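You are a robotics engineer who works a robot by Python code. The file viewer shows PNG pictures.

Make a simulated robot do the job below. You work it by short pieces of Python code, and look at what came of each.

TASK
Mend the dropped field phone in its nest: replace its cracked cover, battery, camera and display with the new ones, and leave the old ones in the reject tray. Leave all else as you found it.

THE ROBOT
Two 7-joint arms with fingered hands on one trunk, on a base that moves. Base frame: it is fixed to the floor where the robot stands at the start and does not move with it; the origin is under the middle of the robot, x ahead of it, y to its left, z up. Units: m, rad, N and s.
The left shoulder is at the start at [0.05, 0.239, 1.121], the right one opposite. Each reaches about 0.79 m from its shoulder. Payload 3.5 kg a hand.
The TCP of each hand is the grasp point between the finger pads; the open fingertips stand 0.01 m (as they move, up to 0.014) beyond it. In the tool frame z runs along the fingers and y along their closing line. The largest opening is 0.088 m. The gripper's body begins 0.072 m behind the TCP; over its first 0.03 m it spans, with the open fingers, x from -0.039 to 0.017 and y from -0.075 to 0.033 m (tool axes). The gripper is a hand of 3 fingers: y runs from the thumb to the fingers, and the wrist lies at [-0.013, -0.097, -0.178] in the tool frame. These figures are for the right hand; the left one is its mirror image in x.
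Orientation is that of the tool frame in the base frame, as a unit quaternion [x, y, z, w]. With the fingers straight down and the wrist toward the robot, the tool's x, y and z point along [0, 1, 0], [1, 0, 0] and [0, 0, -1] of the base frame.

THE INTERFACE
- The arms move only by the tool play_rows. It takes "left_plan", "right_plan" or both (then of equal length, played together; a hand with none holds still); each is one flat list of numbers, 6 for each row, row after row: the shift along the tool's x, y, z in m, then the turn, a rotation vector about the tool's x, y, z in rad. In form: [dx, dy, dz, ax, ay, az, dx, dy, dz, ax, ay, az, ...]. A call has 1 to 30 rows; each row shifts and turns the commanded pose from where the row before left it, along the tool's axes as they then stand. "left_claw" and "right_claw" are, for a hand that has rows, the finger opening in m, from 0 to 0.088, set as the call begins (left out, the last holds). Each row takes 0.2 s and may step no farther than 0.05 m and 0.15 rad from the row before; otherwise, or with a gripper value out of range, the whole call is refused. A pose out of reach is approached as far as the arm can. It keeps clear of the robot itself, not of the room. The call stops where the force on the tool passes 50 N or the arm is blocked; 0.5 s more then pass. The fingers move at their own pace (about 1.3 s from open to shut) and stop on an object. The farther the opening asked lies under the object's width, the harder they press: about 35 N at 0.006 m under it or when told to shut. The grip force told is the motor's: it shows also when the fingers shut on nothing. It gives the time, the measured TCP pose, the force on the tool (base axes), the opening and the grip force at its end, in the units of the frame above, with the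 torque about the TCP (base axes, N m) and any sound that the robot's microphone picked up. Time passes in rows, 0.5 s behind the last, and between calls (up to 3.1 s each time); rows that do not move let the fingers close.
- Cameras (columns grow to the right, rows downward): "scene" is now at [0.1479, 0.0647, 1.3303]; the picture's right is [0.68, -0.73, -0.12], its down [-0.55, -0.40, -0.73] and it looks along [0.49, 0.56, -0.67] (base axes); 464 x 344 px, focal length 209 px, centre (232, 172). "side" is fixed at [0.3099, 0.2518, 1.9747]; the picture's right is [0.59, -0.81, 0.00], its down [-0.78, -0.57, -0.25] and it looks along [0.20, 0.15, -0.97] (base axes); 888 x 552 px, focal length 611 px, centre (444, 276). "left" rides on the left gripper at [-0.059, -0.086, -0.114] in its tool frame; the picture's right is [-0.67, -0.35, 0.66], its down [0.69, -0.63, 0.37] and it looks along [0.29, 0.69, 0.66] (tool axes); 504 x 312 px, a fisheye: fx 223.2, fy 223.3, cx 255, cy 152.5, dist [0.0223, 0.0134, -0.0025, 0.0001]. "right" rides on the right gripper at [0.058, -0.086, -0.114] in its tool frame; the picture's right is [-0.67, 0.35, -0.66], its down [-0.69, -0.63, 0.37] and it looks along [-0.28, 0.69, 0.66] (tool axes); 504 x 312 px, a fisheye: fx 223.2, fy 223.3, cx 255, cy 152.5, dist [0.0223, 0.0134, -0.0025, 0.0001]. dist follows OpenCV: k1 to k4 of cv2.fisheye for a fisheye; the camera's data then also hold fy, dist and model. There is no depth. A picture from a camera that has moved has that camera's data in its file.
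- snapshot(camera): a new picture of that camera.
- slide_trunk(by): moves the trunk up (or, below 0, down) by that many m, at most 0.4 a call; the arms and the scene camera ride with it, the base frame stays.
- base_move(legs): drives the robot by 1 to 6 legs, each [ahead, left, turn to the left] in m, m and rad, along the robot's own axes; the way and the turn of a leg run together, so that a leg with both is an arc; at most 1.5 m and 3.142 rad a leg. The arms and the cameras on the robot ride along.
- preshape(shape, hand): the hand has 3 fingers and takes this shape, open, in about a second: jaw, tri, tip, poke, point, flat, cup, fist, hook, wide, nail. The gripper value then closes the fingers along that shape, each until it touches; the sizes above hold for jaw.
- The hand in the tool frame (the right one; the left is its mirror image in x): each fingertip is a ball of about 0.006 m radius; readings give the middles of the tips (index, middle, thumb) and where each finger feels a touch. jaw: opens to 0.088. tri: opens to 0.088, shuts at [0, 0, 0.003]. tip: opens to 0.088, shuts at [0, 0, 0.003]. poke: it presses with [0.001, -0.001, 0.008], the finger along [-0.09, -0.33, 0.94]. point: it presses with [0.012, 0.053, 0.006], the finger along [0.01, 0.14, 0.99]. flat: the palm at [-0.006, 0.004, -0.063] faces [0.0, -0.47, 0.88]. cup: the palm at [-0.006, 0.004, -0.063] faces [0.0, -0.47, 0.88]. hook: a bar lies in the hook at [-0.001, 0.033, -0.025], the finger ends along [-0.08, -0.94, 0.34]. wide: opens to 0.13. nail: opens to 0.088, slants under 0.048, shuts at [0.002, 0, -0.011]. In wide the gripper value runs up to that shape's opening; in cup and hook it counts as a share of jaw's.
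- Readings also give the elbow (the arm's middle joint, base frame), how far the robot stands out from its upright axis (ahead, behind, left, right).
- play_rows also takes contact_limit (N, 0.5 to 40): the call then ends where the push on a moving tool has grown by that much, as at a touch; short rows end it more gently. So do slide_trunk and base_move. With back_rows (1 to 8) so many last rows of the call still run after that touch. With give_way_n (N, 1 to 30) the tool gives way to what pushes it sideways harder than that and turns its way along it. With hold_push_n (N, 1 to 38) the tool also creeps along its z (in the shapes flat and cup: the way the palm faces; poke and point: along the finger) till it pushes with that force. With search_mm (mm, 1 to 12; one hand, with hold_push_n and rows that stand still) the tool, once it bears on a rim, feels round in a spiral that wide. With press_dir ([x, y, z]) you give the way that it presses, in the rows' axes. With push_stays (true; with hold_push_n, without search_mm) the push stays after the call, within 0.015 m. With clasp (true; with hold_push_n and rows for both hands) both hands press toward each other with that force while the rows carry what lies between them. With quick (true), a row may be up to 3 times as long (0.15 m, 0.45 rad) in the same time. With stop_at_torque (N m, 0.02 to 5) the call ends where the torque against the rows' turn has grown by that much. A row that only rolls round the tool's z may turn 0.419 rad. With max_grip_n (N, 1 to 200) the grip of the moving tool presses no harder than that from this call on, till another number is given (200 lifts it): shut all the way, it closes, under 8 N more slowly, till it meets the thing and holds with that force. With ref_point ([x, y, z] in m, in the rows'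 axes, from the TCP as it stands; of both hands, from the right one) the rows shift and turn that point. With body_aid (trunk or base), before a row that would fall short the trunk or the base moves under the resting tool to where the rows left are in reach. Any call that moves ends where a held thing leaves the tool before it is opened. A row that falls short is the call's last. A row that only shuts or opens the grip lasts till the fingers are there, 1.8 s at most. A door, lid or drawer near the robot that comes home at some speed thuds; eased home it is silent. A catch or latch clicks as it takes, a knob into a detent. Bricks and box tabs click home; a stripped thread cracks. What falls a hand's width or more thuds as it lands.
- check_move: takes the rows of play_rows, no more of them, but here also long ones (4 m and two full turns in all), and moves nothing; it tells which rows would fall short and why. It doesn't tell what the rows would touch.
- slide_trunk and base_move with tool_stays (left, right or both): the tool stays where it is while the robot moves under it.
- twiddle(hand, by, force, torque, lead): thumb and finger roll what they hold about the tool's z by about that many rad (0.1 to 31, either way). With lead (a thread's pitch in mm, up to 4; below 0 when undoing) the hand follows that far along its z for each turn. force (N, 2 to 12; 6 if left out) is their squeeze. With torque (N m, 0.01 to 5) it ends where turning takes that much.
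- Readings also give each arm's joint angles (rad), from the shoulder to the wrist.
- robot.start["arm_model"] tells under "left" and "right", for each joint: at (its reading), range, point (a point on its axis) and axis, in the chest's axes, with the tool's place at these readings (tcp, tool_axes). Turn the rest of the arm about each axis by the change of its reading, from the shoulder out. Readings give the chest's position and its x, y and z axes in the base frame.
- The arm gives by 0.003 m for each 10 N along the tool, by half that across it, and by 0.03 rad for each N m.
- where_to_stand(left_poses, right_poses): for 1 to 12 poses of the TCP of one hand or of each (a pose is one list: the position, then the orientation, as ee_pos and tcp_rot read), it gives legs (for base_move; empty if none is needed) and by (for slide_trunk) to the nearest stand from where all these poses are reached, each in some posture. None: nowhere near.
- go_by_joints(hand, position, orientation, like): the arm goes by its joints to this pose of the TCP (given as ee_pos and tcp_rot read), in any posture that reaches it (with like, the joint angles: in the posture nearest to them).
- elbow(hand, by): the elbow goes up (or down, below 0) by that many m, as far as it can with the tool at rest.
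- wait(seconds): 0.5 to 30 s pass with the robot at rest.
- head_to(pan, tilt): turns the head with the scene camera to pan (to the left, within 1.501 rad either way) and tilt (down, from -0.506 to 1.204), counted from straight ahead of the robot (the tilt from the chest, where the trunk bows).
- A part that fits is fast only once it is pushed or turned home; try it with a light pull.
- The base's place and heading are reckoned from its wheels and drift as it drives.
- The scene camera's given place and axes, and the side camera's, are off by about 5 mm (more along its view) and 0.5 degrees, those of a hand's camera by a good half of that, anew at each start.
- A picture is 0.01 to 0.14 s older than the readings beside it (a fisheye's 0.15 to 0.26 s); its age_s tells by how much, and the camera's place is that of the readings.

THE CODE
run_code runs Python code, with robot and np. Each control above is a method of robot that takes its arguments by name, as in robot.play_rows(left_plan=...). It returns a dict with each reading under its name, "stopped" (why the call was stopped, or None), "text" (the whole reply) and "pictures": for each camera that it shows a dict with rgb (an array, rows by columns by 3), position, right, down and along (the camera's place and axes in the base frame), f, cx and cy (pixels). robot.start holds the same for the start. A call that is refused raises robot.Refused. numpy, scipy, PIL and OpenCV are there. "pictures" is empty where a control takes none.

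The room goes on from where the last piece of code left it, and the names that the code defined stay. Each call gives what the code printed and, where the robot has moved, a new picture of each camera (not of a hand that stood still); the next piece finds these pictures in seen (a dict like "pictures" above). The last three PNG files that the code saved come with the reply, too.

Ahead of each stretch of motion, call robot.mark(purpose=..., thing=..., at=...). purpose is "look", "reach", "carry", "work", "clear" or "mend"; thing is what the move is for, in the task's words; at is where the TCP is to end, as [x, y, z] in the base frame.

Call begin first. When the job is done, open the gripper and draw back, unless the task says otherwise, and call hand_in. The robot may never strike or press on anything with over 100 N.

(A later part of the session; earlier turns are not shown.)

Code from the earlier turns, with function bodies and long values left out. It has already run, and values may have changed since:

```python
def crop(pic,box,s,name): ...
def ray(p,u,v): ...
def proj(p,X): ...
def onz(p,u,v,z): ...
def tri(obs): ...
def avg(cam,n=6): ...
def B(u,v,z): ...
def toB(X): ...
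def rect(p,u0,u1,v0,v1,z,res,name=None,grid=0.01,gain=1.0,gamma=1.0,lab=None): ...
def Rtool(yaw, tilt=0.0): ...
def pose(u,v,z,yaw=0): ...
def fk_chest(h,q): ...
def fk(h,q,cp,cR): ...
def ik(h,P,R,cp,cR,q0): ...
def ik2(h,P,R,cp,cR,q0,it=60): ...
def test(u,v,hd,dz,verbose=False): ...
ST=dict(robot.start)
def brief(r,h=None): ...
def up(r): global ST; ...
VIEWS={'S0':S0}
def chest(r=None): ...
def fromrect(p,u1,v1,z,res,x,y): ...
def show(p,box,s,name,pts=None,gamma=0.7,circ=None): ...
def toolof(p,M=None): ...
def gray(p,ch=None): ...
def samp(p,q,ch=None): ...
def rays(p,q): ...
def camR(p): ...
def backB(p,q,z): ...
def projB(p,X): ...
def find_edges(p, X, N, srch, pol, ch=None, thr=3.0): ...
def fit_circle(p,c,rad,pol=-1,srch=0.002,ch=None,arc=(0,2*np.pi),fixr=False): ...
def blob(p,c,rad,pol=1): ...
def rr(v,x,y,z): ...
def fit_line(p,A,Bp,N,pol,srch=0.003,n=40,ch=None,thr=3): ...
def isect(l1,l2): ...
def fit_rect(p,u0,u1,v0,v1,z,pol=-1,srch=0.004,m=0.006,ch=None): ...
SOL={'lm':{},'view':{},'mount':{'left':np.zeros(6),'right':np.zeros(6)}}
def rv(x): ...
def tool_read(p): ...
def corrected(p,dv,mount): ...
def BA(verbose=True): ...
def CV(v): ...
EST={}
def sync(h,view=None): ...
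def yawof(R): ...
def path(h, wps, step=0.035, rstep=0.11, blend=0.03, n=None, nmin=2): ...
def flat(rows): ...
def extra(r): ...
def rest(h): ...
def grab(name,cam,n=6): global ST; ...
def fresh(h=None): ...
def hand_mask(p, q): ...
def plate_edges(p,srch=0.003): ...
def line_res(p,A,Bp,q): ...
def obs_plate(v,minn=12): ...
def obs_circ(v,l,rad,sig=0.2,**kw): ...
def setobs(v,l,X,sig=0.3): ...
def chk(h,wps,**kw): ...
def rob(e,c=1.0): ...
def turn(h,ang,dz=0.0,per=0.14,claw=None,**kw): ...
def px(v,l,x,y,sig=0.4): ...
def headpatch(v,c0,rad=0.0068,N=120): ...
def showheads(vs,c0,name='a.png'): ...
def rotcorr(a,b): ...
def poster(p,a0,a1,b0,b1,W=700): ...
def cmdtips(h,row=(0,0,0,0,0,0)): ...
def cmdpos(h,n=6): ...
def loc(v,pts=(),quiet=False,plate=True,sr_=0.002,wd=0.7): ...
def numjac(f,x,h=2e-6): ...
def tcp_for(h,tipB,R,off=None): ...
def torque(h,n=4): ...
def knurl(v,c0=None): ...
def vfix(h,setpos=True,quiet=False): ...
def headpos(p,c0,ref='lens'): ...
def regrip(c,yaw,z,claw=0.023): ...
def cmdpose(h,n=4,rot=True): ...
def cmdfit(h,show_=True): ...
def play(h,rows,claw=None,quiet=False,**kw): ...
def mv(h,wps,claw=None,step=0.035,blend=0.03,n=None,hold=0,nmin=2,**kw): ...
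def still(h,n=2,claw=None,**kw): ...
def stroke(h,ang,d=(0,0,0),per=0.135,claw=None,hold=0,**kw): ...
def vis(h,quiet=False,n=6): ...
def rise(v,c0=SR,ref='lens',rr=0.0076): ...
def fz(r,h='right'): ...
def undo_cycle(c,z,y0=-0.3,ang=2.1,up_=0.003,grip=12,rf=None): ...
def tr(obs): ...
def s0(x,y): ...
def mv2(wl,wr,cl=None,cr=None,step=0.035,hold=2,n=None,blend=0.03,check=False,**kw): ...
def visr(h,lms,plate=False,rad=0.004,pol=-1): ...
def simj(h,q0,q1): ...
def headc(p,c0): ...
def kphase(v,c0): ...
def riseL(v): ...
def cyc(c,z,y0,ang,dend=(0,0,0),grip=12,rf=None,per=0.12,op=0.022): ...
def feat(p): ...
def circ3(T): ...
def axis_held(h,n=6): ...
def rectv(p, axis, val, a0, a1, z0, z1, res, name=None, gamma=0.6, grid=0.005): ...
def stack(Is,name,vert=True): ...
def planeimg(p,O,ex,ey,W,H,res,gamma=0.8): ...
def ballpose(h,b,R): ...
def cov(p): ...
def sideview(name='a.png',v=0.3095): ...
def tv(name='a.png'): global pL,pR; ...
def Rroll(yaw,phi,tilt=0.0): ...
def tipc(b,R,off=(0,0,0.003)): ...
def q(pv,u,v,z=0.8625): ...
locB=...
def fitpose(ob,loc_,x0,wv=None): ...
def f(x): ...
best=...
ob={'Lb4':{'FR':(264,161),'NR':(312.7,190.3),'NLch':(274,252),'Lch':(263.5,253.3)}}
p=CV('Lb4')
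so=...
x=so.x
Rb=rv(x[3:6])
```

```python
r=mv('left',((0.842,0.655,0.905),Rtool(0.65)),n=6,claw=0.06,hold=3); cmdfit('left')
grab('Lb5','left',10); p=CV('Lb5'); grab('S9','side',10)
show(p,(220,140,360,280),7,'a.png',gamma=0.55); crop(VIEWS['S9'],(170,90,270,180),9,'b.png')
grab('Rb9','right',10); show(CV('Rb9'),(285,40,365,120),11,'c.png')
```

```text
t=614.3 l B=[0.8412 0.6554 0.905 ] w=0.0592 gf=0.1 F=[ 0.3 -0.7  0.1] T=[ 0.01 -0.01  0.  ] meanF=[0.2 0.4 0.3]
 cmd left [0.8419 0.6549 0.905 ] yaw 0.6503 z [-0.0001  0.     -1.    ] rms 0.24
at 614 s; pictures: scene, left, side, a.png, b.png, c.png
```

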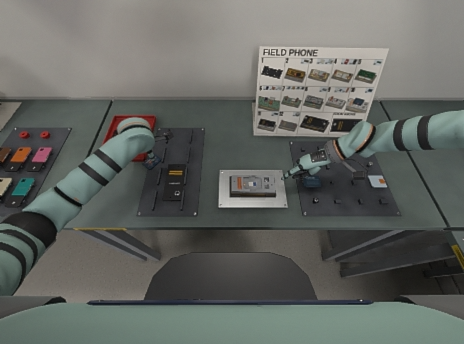

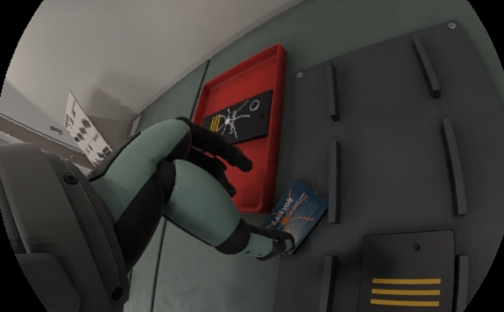

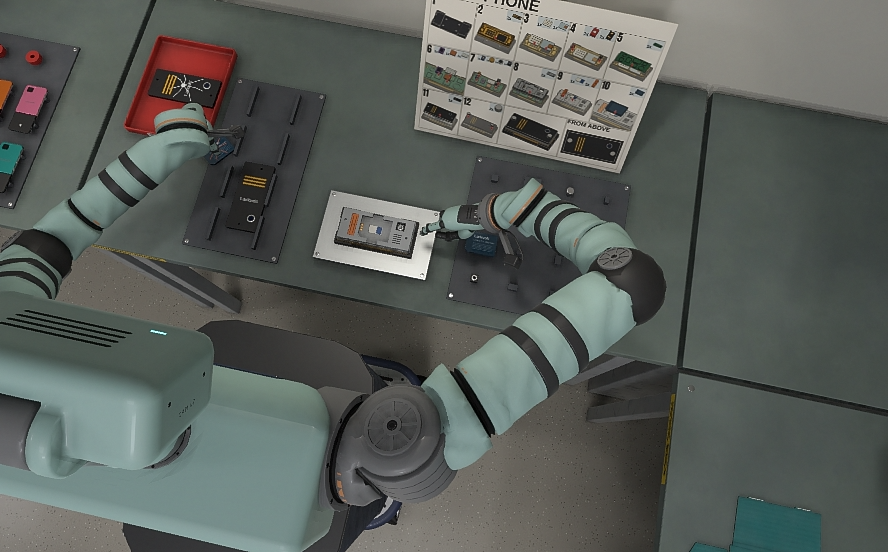

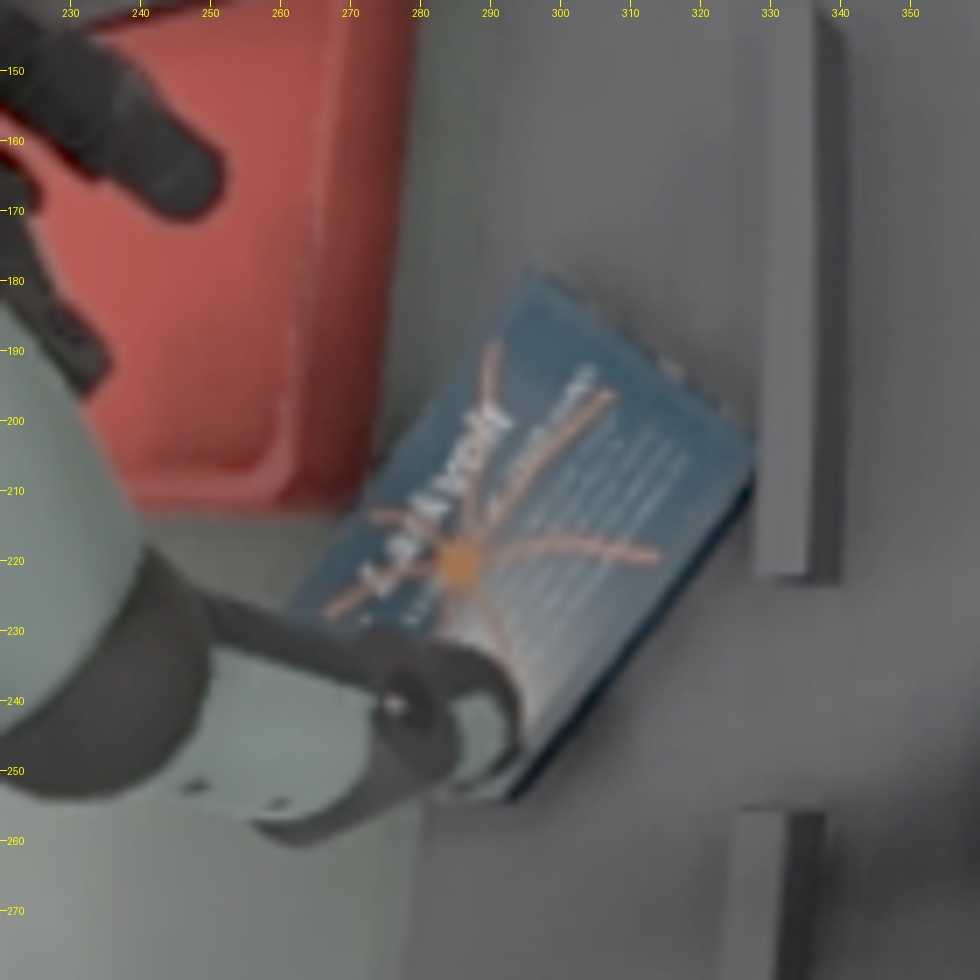

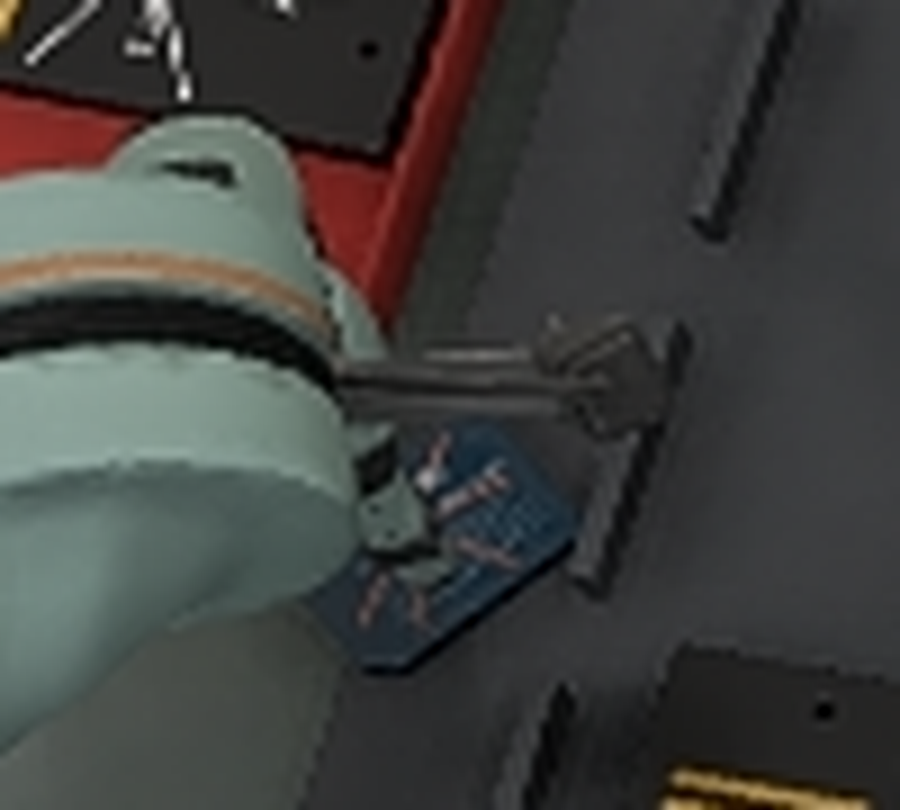

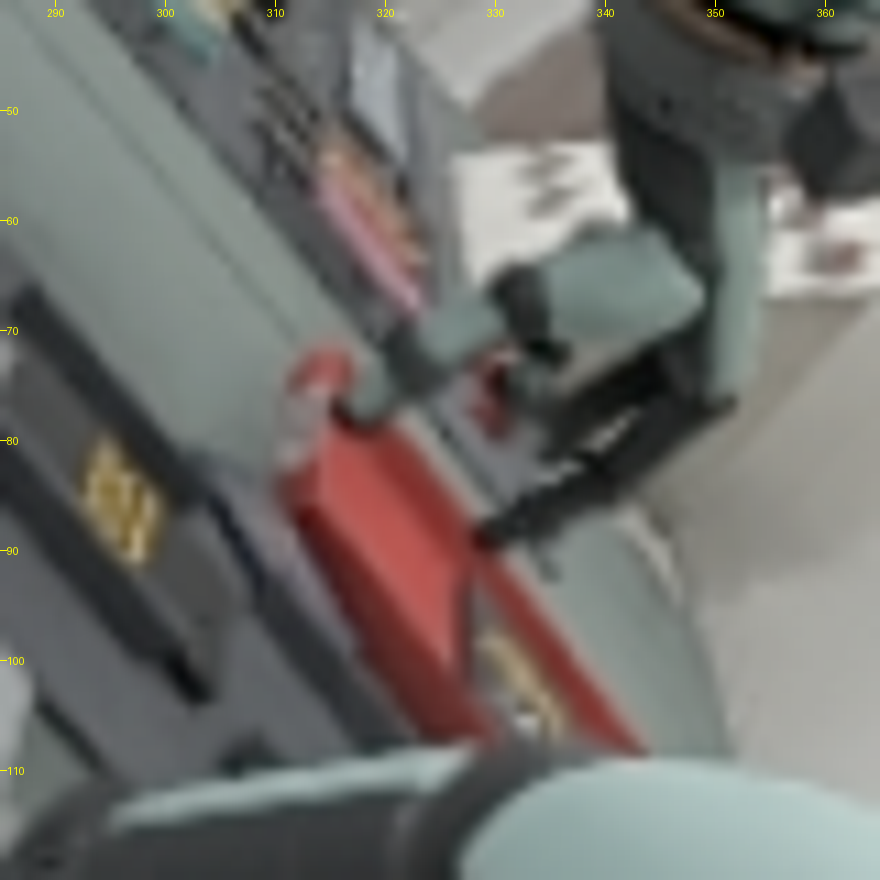

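```python
stack([rect(p,0.785,0.885,0.60,0.71,0.862,0.0002,None,gamma=0.55),rect(p,0.785,0.885,0.60,0.71,0.875,0.0002,None,gamma=0.55)],'a.png',vert=False)
C={k:backB(p,np.array(v_),0.862) for k,v_ in {'FR':(295.8,177.3),'NR':(329,204),'NLch':(292,253.6),'Fe':(260,227)}.items()}; print(C)
print(np.linalg.norm(C['FR']-C['NR']),np.linalg.norm(C['NLch']-C['NR']))
print('mat screws',backB(p,np.array([[300.,75.],[452.5,26.]]),0.8558), backB(CV('Lb1'),np.array([[238.8,129.],[328.3,32.3]]),0.8558))
```

```text
{'FR': array([0.8679, 0.654 , 0.862 ]), 'NR': array([0.8426, 0.6215, 0.862 ]), 'NLch': array([0.8023, 0.651 , 0.862 ]), 'Fe': array([0.8228, 0.6882, 0.862 ])}
0.0411242091866781 0.050012441477137806
mat screws [[0.9939 0.6583 0.8558]
 [0.9918 0.4834 0.8558]] [[0.9922 0.6588 0.8558]
 [0.9927 0.483  0.8558]]
at 614 s; pictures: a.png
```

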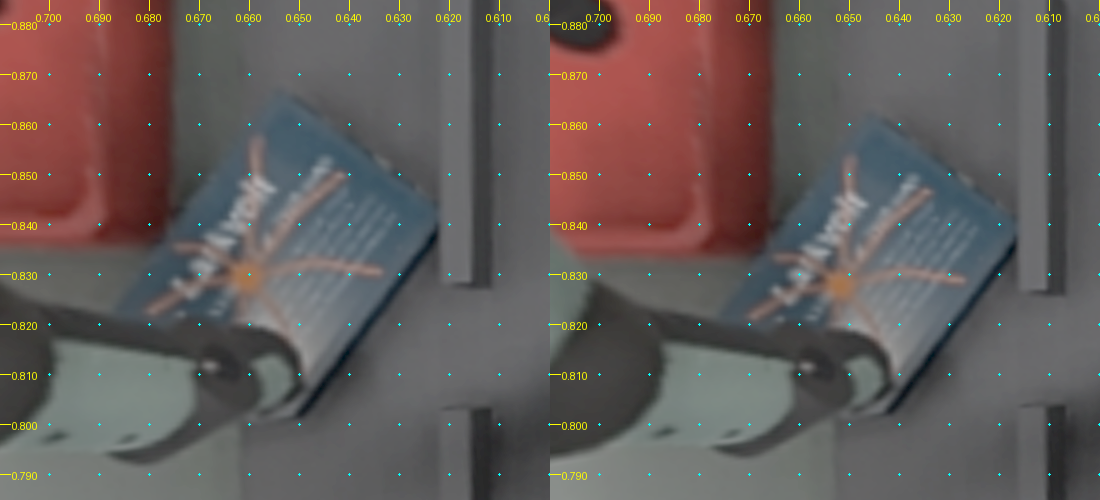

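```python
dl=C['NR']-C['NLch']; dl/=np.linalg.norm(dl); dw=C['FR']-C['NR']; dw/=np.linalg.norm(dw); print(dl,dw)
cb=(C['FR']+C['NR'])/2-dl*0.028; yb=np.arctan2(dl[1],dl[0]); print(cb,yb)
Rg=Rtool(yb,-0.04); print('thumb z',toB(Rg@[0,-0.035,0])[2])
for y in (-0.9,-1.2,-1.5):
    rows,_=path('left',[((cb[0],cb[1],0.89),Rg),((0.882,0.735,0.90),Rtool(y)),((0.882,0.735,0.862),None)]); print(y,robot.check_move(left_plan=flat(rows))['text'].split('\n')[0])
robot.mark(purpose='mend',thing='old battery (lies on the mat)',at=list(map(float,B(cb[0],cb[1],0.8655))))
r=mv('left',[((cb[0],cb[1],0.895),Rtool(yb+0.25,-0.03)),((cb[0],cb[1],0.880),Rg)],claw=0.066,hold=3)
grab('Lb6','left',10); p=CV('Lb6'); print(toB(p['tp']),[toB(p['tp']+p['tR']@np.array(t)) for t in ST['left_fingertips']])
rect(p,0.785,0.885,0.60,0.71,0.862,0.00012,'a.png',gamma=0.55)
```

```text
[ 0.8075 -0.5899  0.    ] [0.6132 0.79   0.    ]
[0.8326 0.6542 0.862 ] -0.630887274094826
thumb z -0.0013996266965321958
-0.9 every row is in reach
-1.2 left hand would fall short: row 19, 20 (row 19: the arm is stretched; short by 0.004 m and 0.0 rad; the last pose is in reach with the trunk moved by -0.1 m; with body_aid the robot looks for a place from which the rows are in reach)
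-1.5 left hand would fall short: row 21, 22, 23 (row 21: the arm is stretched; short by 0.013 m and 0.105 rad; the last pose is in reach with the trunk moved by -0.15 m; with body_aid the robot looks for a place from which the rows are in reach)
t=617.8 l B=[0.8313 0.656  0.8805] w=0.0654 gf=0.1 F=[-0.8 -0.2  0. ] T=[ 0.    0.   -0.03] meanF=[-0.3  0.4 -0.5]
[0.8319 0.6556 0.8807] [array([0.8633, 0.6324, 0.8782]), array([0.8321, 0.6643, 0.9203]), array([0.7995, 0.6792, 0.8775])]
at 618 s; pictures: scene, left, side, a.png
```

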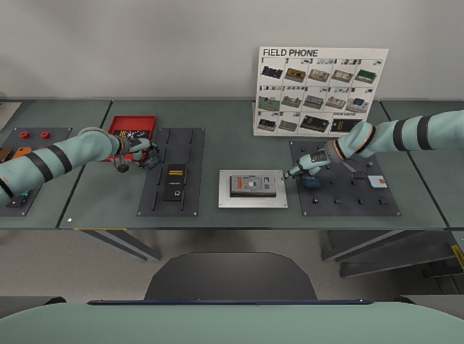

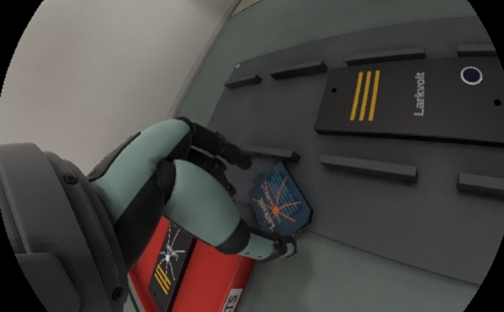

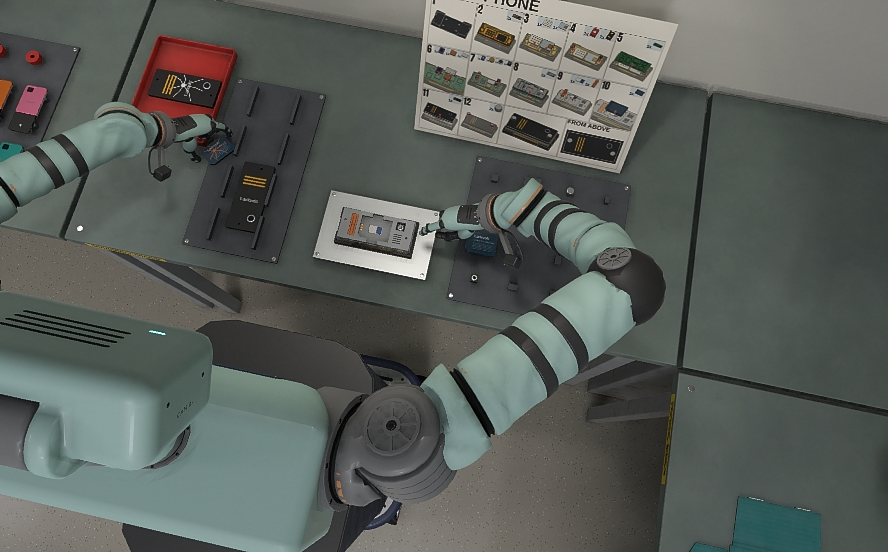

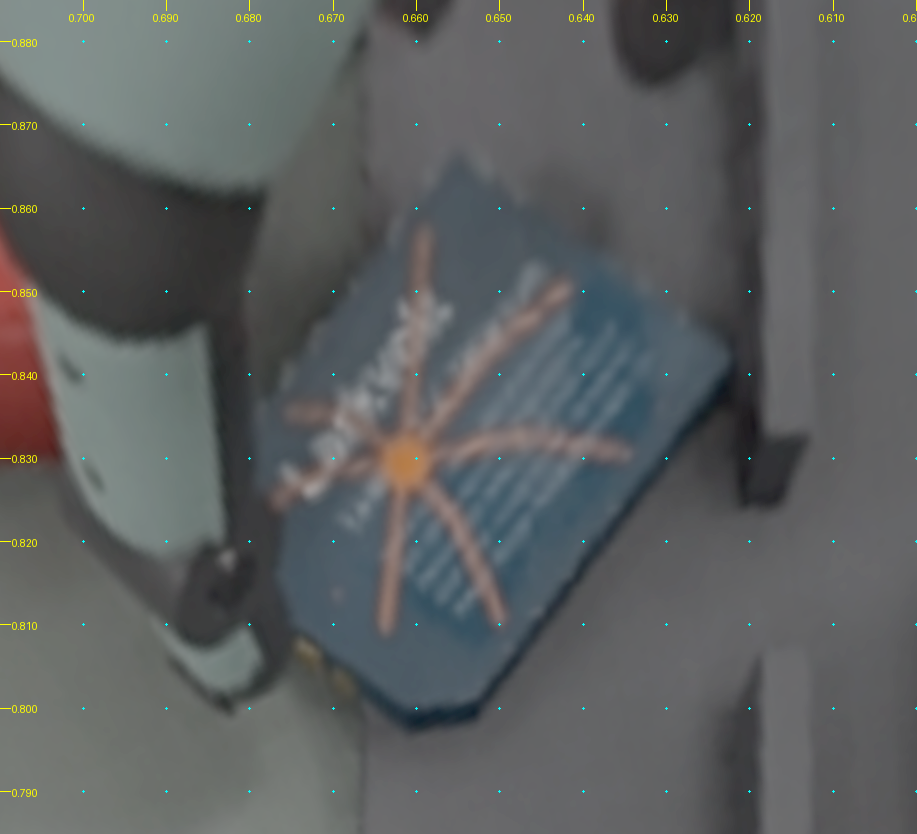

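```python
r=mv('left',(EST['left'][0]+[0,-0.0003,-0.0125],None),n=3)
r=still('left',4,hold_push_n=3,push_stays=True)
r=still('left',7,claw=0.046,max_grip_n=6,hold_push_n=3)
grab('Lb7','left'); p=CV('Lb7'); show(p,(200,130,340,270),7,'a.png',gamma=0.55)
```

```text
t=618.8 l B=[0.8333 0.6542 0.8679] w=0.0654 gf=0.1 F=[1.  0.2 0.5] T=[ 0.02 -0.04 -0.02]
t=620.0 l B=[0.8335 0.655  0.8635] w=0.0654 gf=0.1 F=[-0.4 -1.3 -0.4] T=[-0.02  0.01  0.  ] meanF=[0.1 0.2 0.1]
 cmd left [0.8331 0.6541 0.8633] yaw -0.6308 z [ 0.0325 -0.0236 -0.9992] rms 0.25
t=622.3 l B=[0.8331 0.6533 0.8616] w=0.0536 gf=6.1 F=[-0.6  0.5  3.1] T=[-0.04 -0.07 -0.05] meanF=[ 0.1 -0.4  3.2]
    left_touch: [[-0.0004, 0.0315, 0.0063], -, [0.0005, -0.0292, 0.0022]] tips [[0.0004, 0.0335, 0.0032], [0.0076, -0.0014, -0.049], [0.0004, -0.0331, 0.002]]
 cmd left [0.8331 0.6542 0.8624] yaw -0.6306 z [ 0.0323 -0.0235 -0.9992] rms 0.27
at 622 s; pictures: scene, left, side, a.png
```

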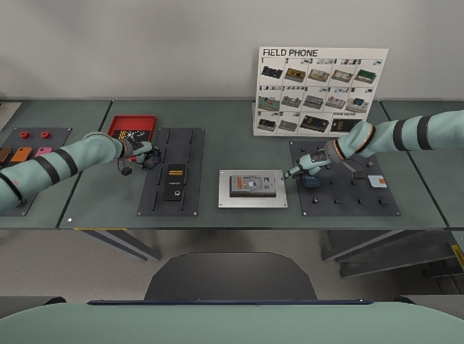

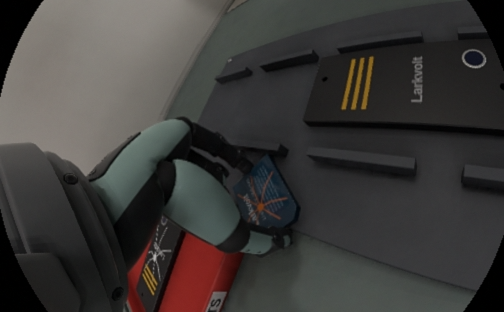

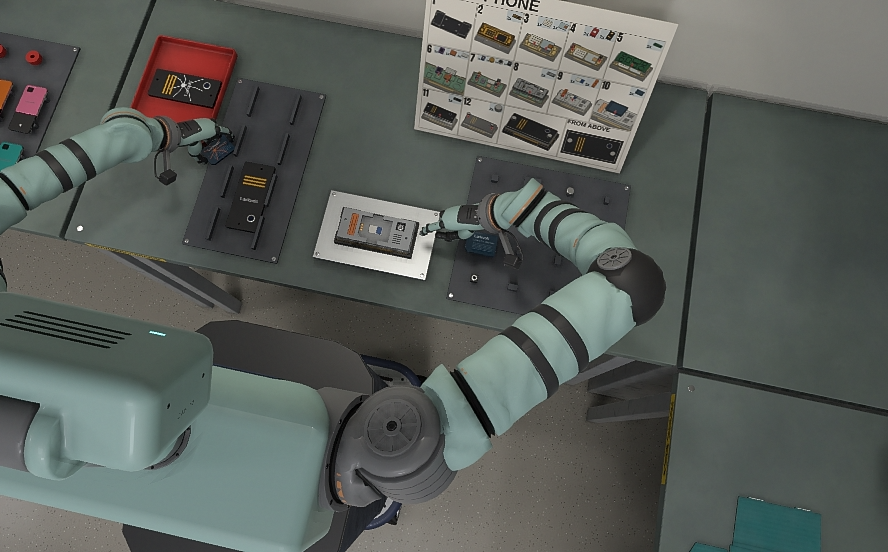

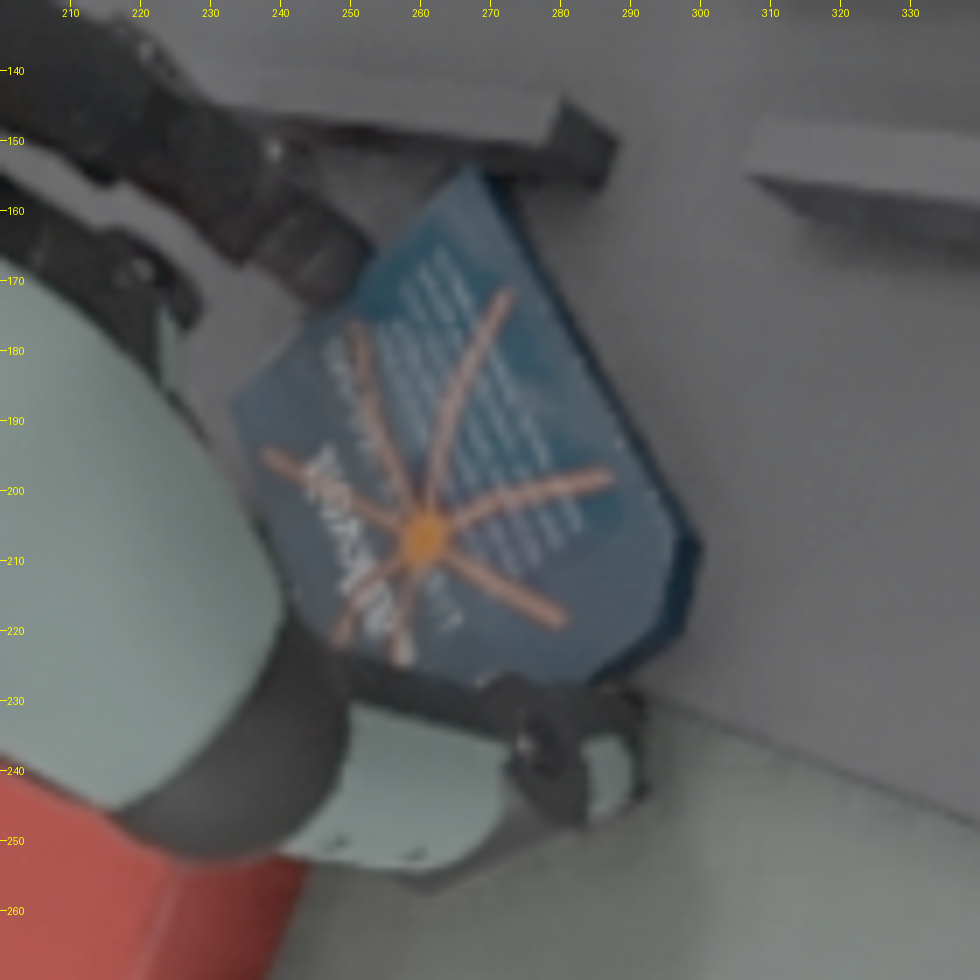

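```python
robot.mark(purpose='carry',thing='old battery',at=list(map(float,B(0.882,0.735,0.864))))
r=mv('left',(EST['left'][0]+[0,0,0.030],None),n=6,hold=1)
grab('Lb8','left'); p=CV('Lb8'); show(p,(200,130,340,270),7,'a.png',gamma=0.55)
```

```text
t=623.6 l B=[0.8322 0.655  0.8787] w=0.0454 gf=0.1 F=[-0.1 -0.6 -0.1] T=[ 0.03 -0.    0.01]
  > stopped in row 5 (left hand): the held thing left the tool; the commanded pose is now the measured one
 cmd left [0.8325 0.6548 0.8789] yaw -0.6288 z [ 0.0315 -0.0213 -0.9993] rms 0.25
at 624 s; pictures: scene, left, side, a.png
```

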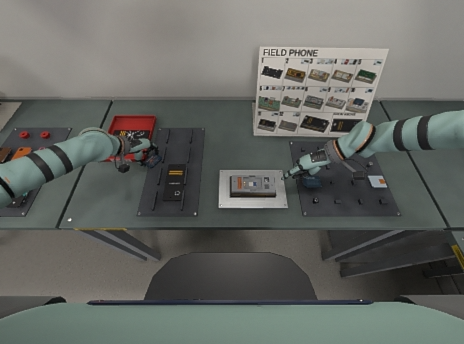

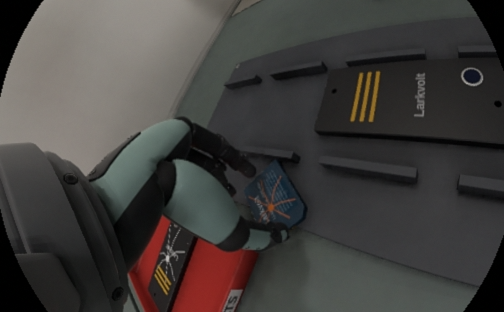

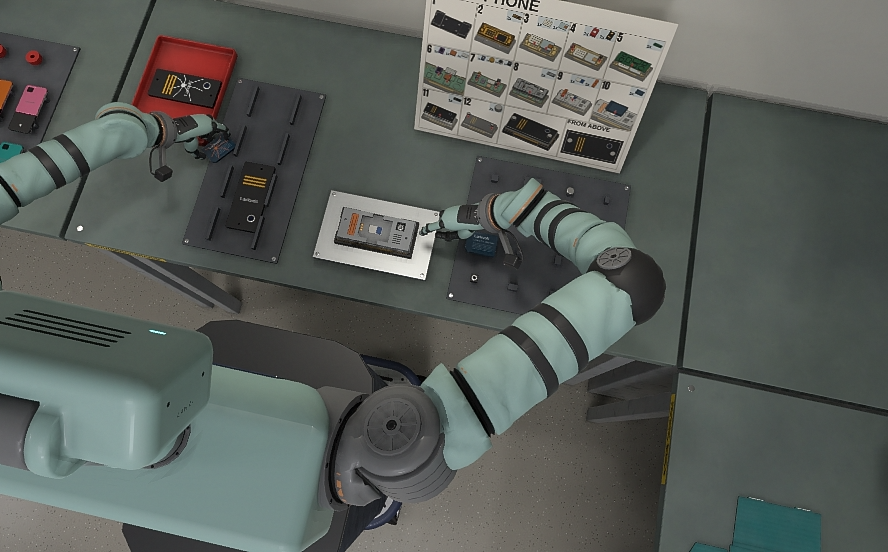

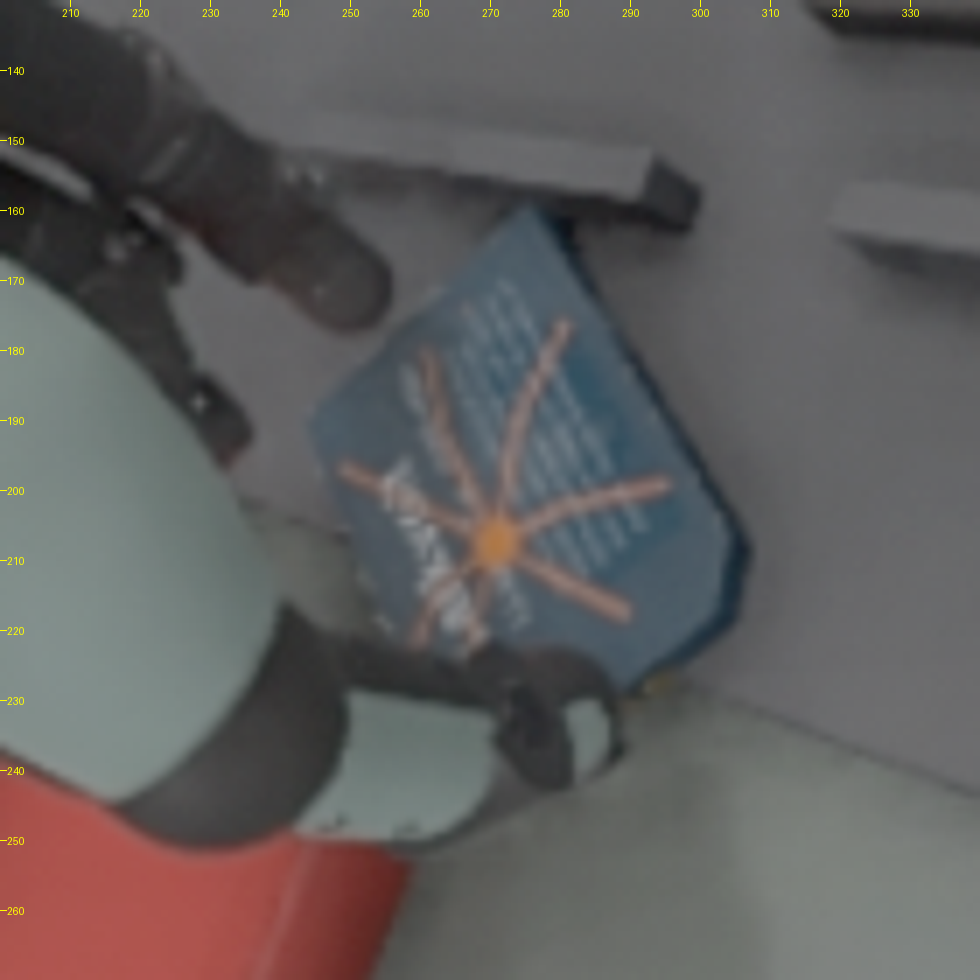

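```python
robot.mark(purpose='mend',thing='old battery (lies on the mat)',at=list(map(float,B(0.833,0.654,0.863))))
r=mv('left',((0.8328,0.6545,0.872),Rg),n=2,claw=0.064,hold=1); cmdfit('left')
r=mv('left',((0.8330,0.6543,0.8630),Rg),n=3,hold=2)
r=still('left',8,claw=0.046,max_grip_n=7); cmdfit('left')
grab('Lb7','left'); p=CV('Lb7'); show(p,(200,130,340,270),7,'a.png',gamma=0.55)
```

```text
t=624.5 l B=[0.8319 0.6555 0.8718] w=0.0639 gf=0.1 F=[ 0.4  0.2 -0.1] T=[-0.    0.04 -0.02]
 cmd left [0.8327 0.6543 0.872 ] yaw -0.6305 z [ 0.0323 -0.0241 -0.9992] rms 0.26
t=625.5 l B=[0.8347 0.654  0.8629] w=0.0642 gf=0.0 F=[-0.1 -0.1  1.3] T=[-0.02 -0.06 -0.01] meanF=[0.3 0.  0.7]
    left_touch: [[-0.0016, 0.0421, 0.009], -, -] tips [[0.0001, 0.0376, 0.0024], [0.0069, -0.0034, -0.0395], [0.0, -0.0386, 0.002]]
t=627.9 l B=[0.8348 0.6542 0.8633] w=0.0537 gf=6.7 F=[1.9 0.7 2. ] T=[-0.01 -0.04  0.04] meanF=[ 0.7 -0.   1.9]
    left_touch: [[-0.0002, 0.0311, 0.0049], -, [-0.0001, -0.0282, 0.003]] tips [[-0.0002, 0.0332, 0.003], [0.0069, -0.0017, -0.049], [0.0004, -0.0323, 0.0025]]
 cmd left [0.8332 0.6544 0.863 ] yaw -0.6312 z [ 0.0322 -0.023  -0.9992] rms 0.26
at 628 s; pictures: scene, left, side, a.png
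```

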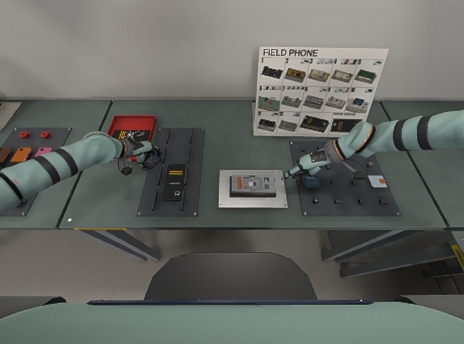

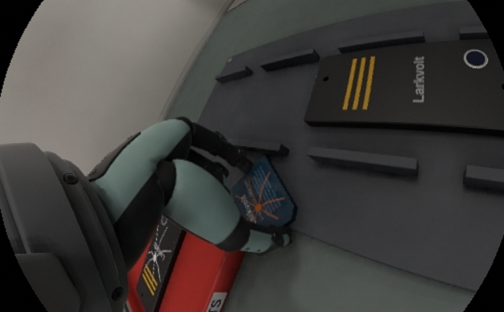

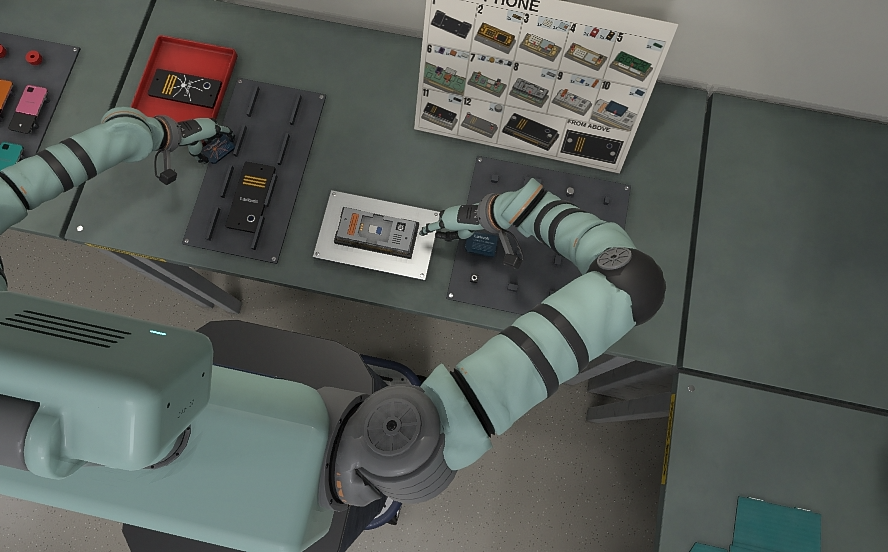

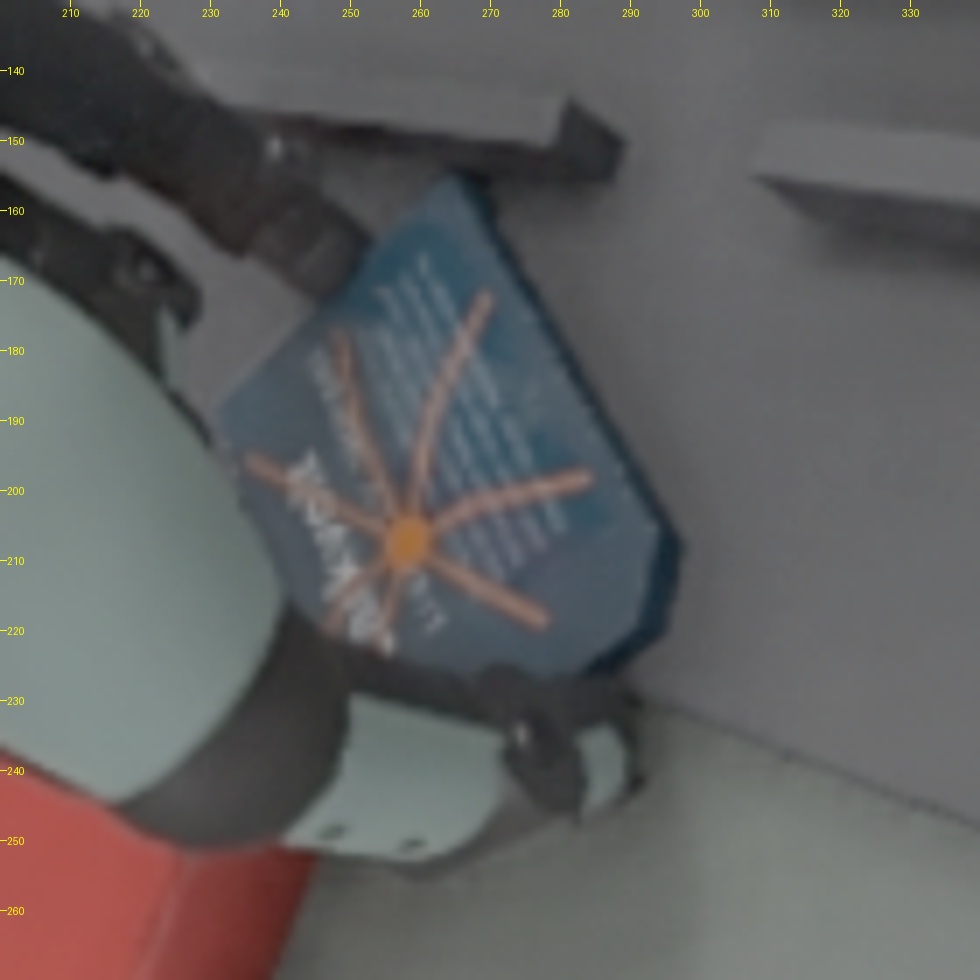

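```python
c=EST['left'][0].copy()
for dz in (0.0012,0.003):
    r=mv('left',(c+[0,0,dz],None),n=1,hold=2)
    if r['stopped']: break
grab('Lb8','left'); p=CV('Lb8'); show(p,(200,130,340,270),7,'a.png',gamma=0.55)
grab('Rb9','right',10); show(CV('Rb9'),(285,60,345,120),14,'b.png')
```

```text
t=628.6 l B=[0.8326 0.6544 0.8639] w=0.0537 gf=6.7 F=[ 0.2 -0.4  0.4] T=[ 0.03 -0.   -0.01] meanF=[-0.3 -0.2  0.3]
    left_touch: [[-0.0004, 0.0298, 0.0037], -, [-0.0011, -0.0281, 0.0034]] tips [[0.0001, 0.0333, 0.0036], [0.0069, -0.0017, -0.049], [0.0004, -0.0323, 0.0025]]
t=629.7 l B=[0.8343 0.6534 0.8676] w=0.0469 gf=7.1 F=[-0.2 -0.2  3.4] T=[-0.09 -0.09 -0.02] meanF=[-0.8  0.2  3.2]
    left_touch: [[0.0027, 0.0306, 0.0076], -, [0.0002, -0.0262, 0.0028]] tips [[0.0004, 0.0298, 0.0028], [0.0069, -0.0017, -0.049], [0.0007, -0.0309, 0.0023]]
at 630 s; pictures: scene, left, side, a.png, b.png
```

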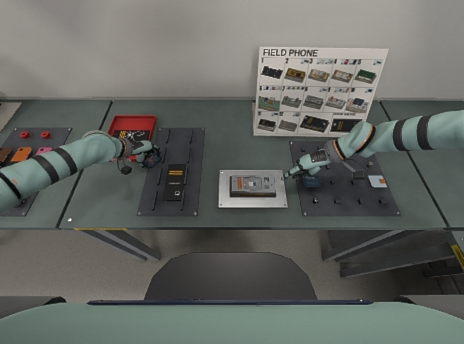

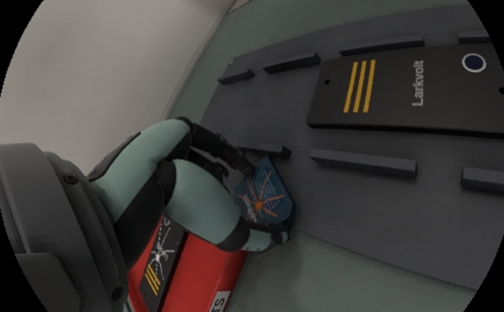

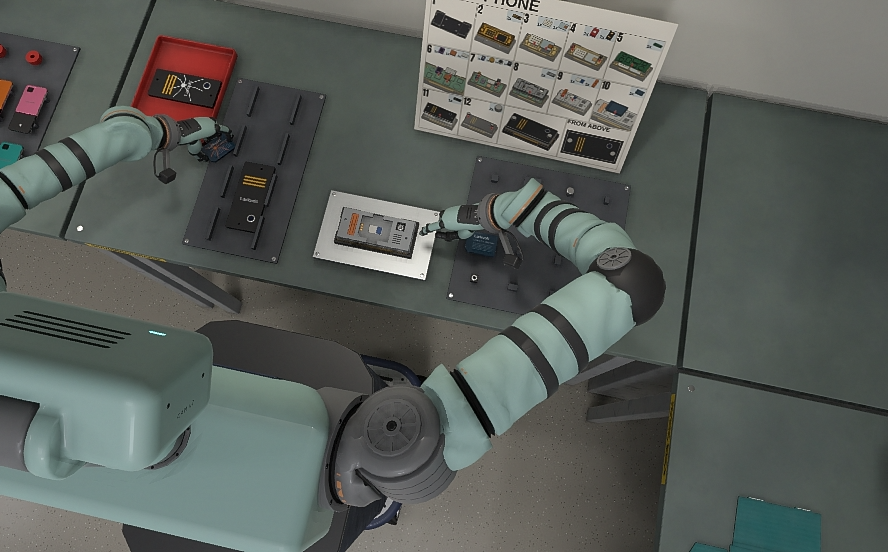

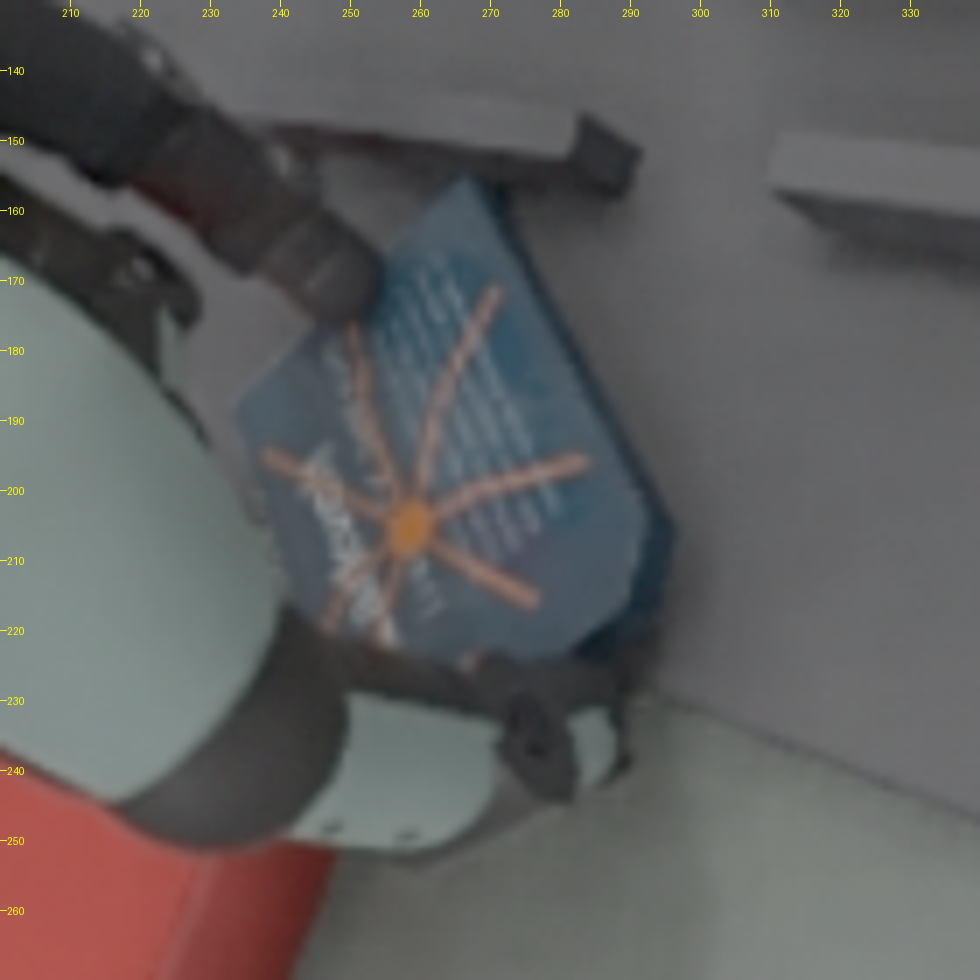

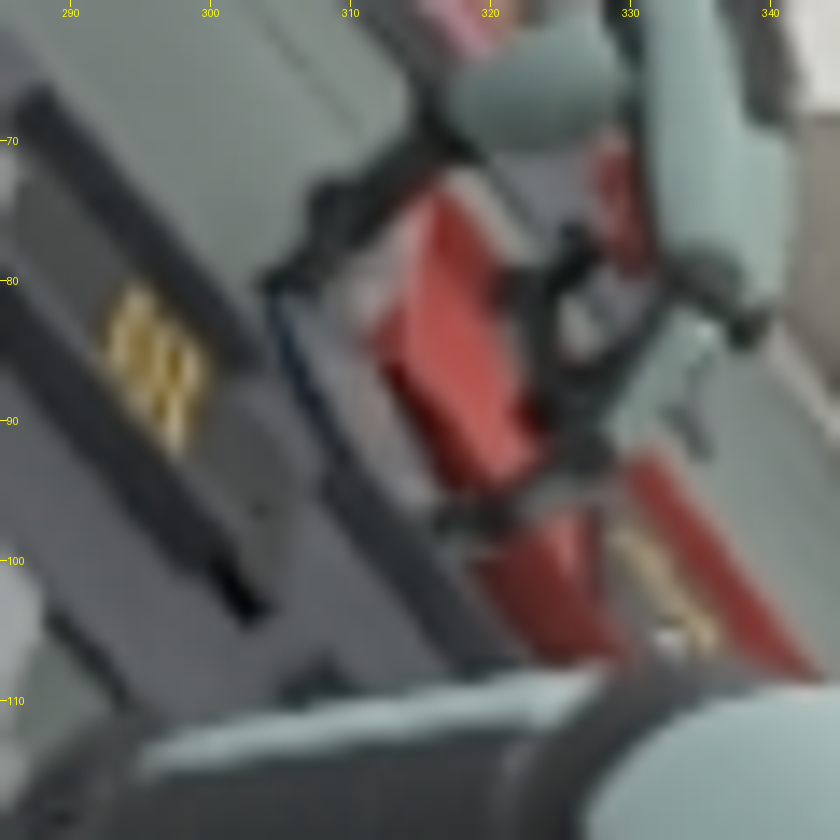

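```python
cmdfit('left'); c=EST['left'][0].copy()
robot.mark(purpose='mend',thing='slide the old battery to the mat edge',at=list(map(float,B(0.790,0.6745,c[2]))))
r=mv('left',[((0.815,0.666,c[2]),Rtool(-0.5,-0.04)),((0.790,0.6745,c[2]-0.0005),Rtool(0,-0.03))],n=12,hold=2)
grab('Lb9','left'); p=CV('Lb9'); show(p,(200,130,340,270),7,'a.png',gamma=0.55)
rect(p,0.74,0.85,0.61,0.72,0.861,0.00013,'b.png',gamma=0.55)
```

```text
cmd left [0.8332 0.6544 0.8659] yaw -0.6310 z [ 0.0325 -0.0232 -0.9992] rms 0.26
t=632.6 l B=[0.7904 0.675  0.8658] w=0.0473 gf=6.8 F=[-0.3 -0.5  1.2] T=[ 0.01 -0.03 -0.01] meanF=[0.5 0.4 1.7]
    left_touch: [[0.0026, 0.0318, 0.008], -, [0.0002, -0.0253, 0.003]] tips [[0.0004, 0.0298, 0.0028], [0.0069, -0.0017, -0.049], [0.0001, -0.0295, 0.0029]]
at 633 s; pictures: scene, left, side, a.png, b.png
```

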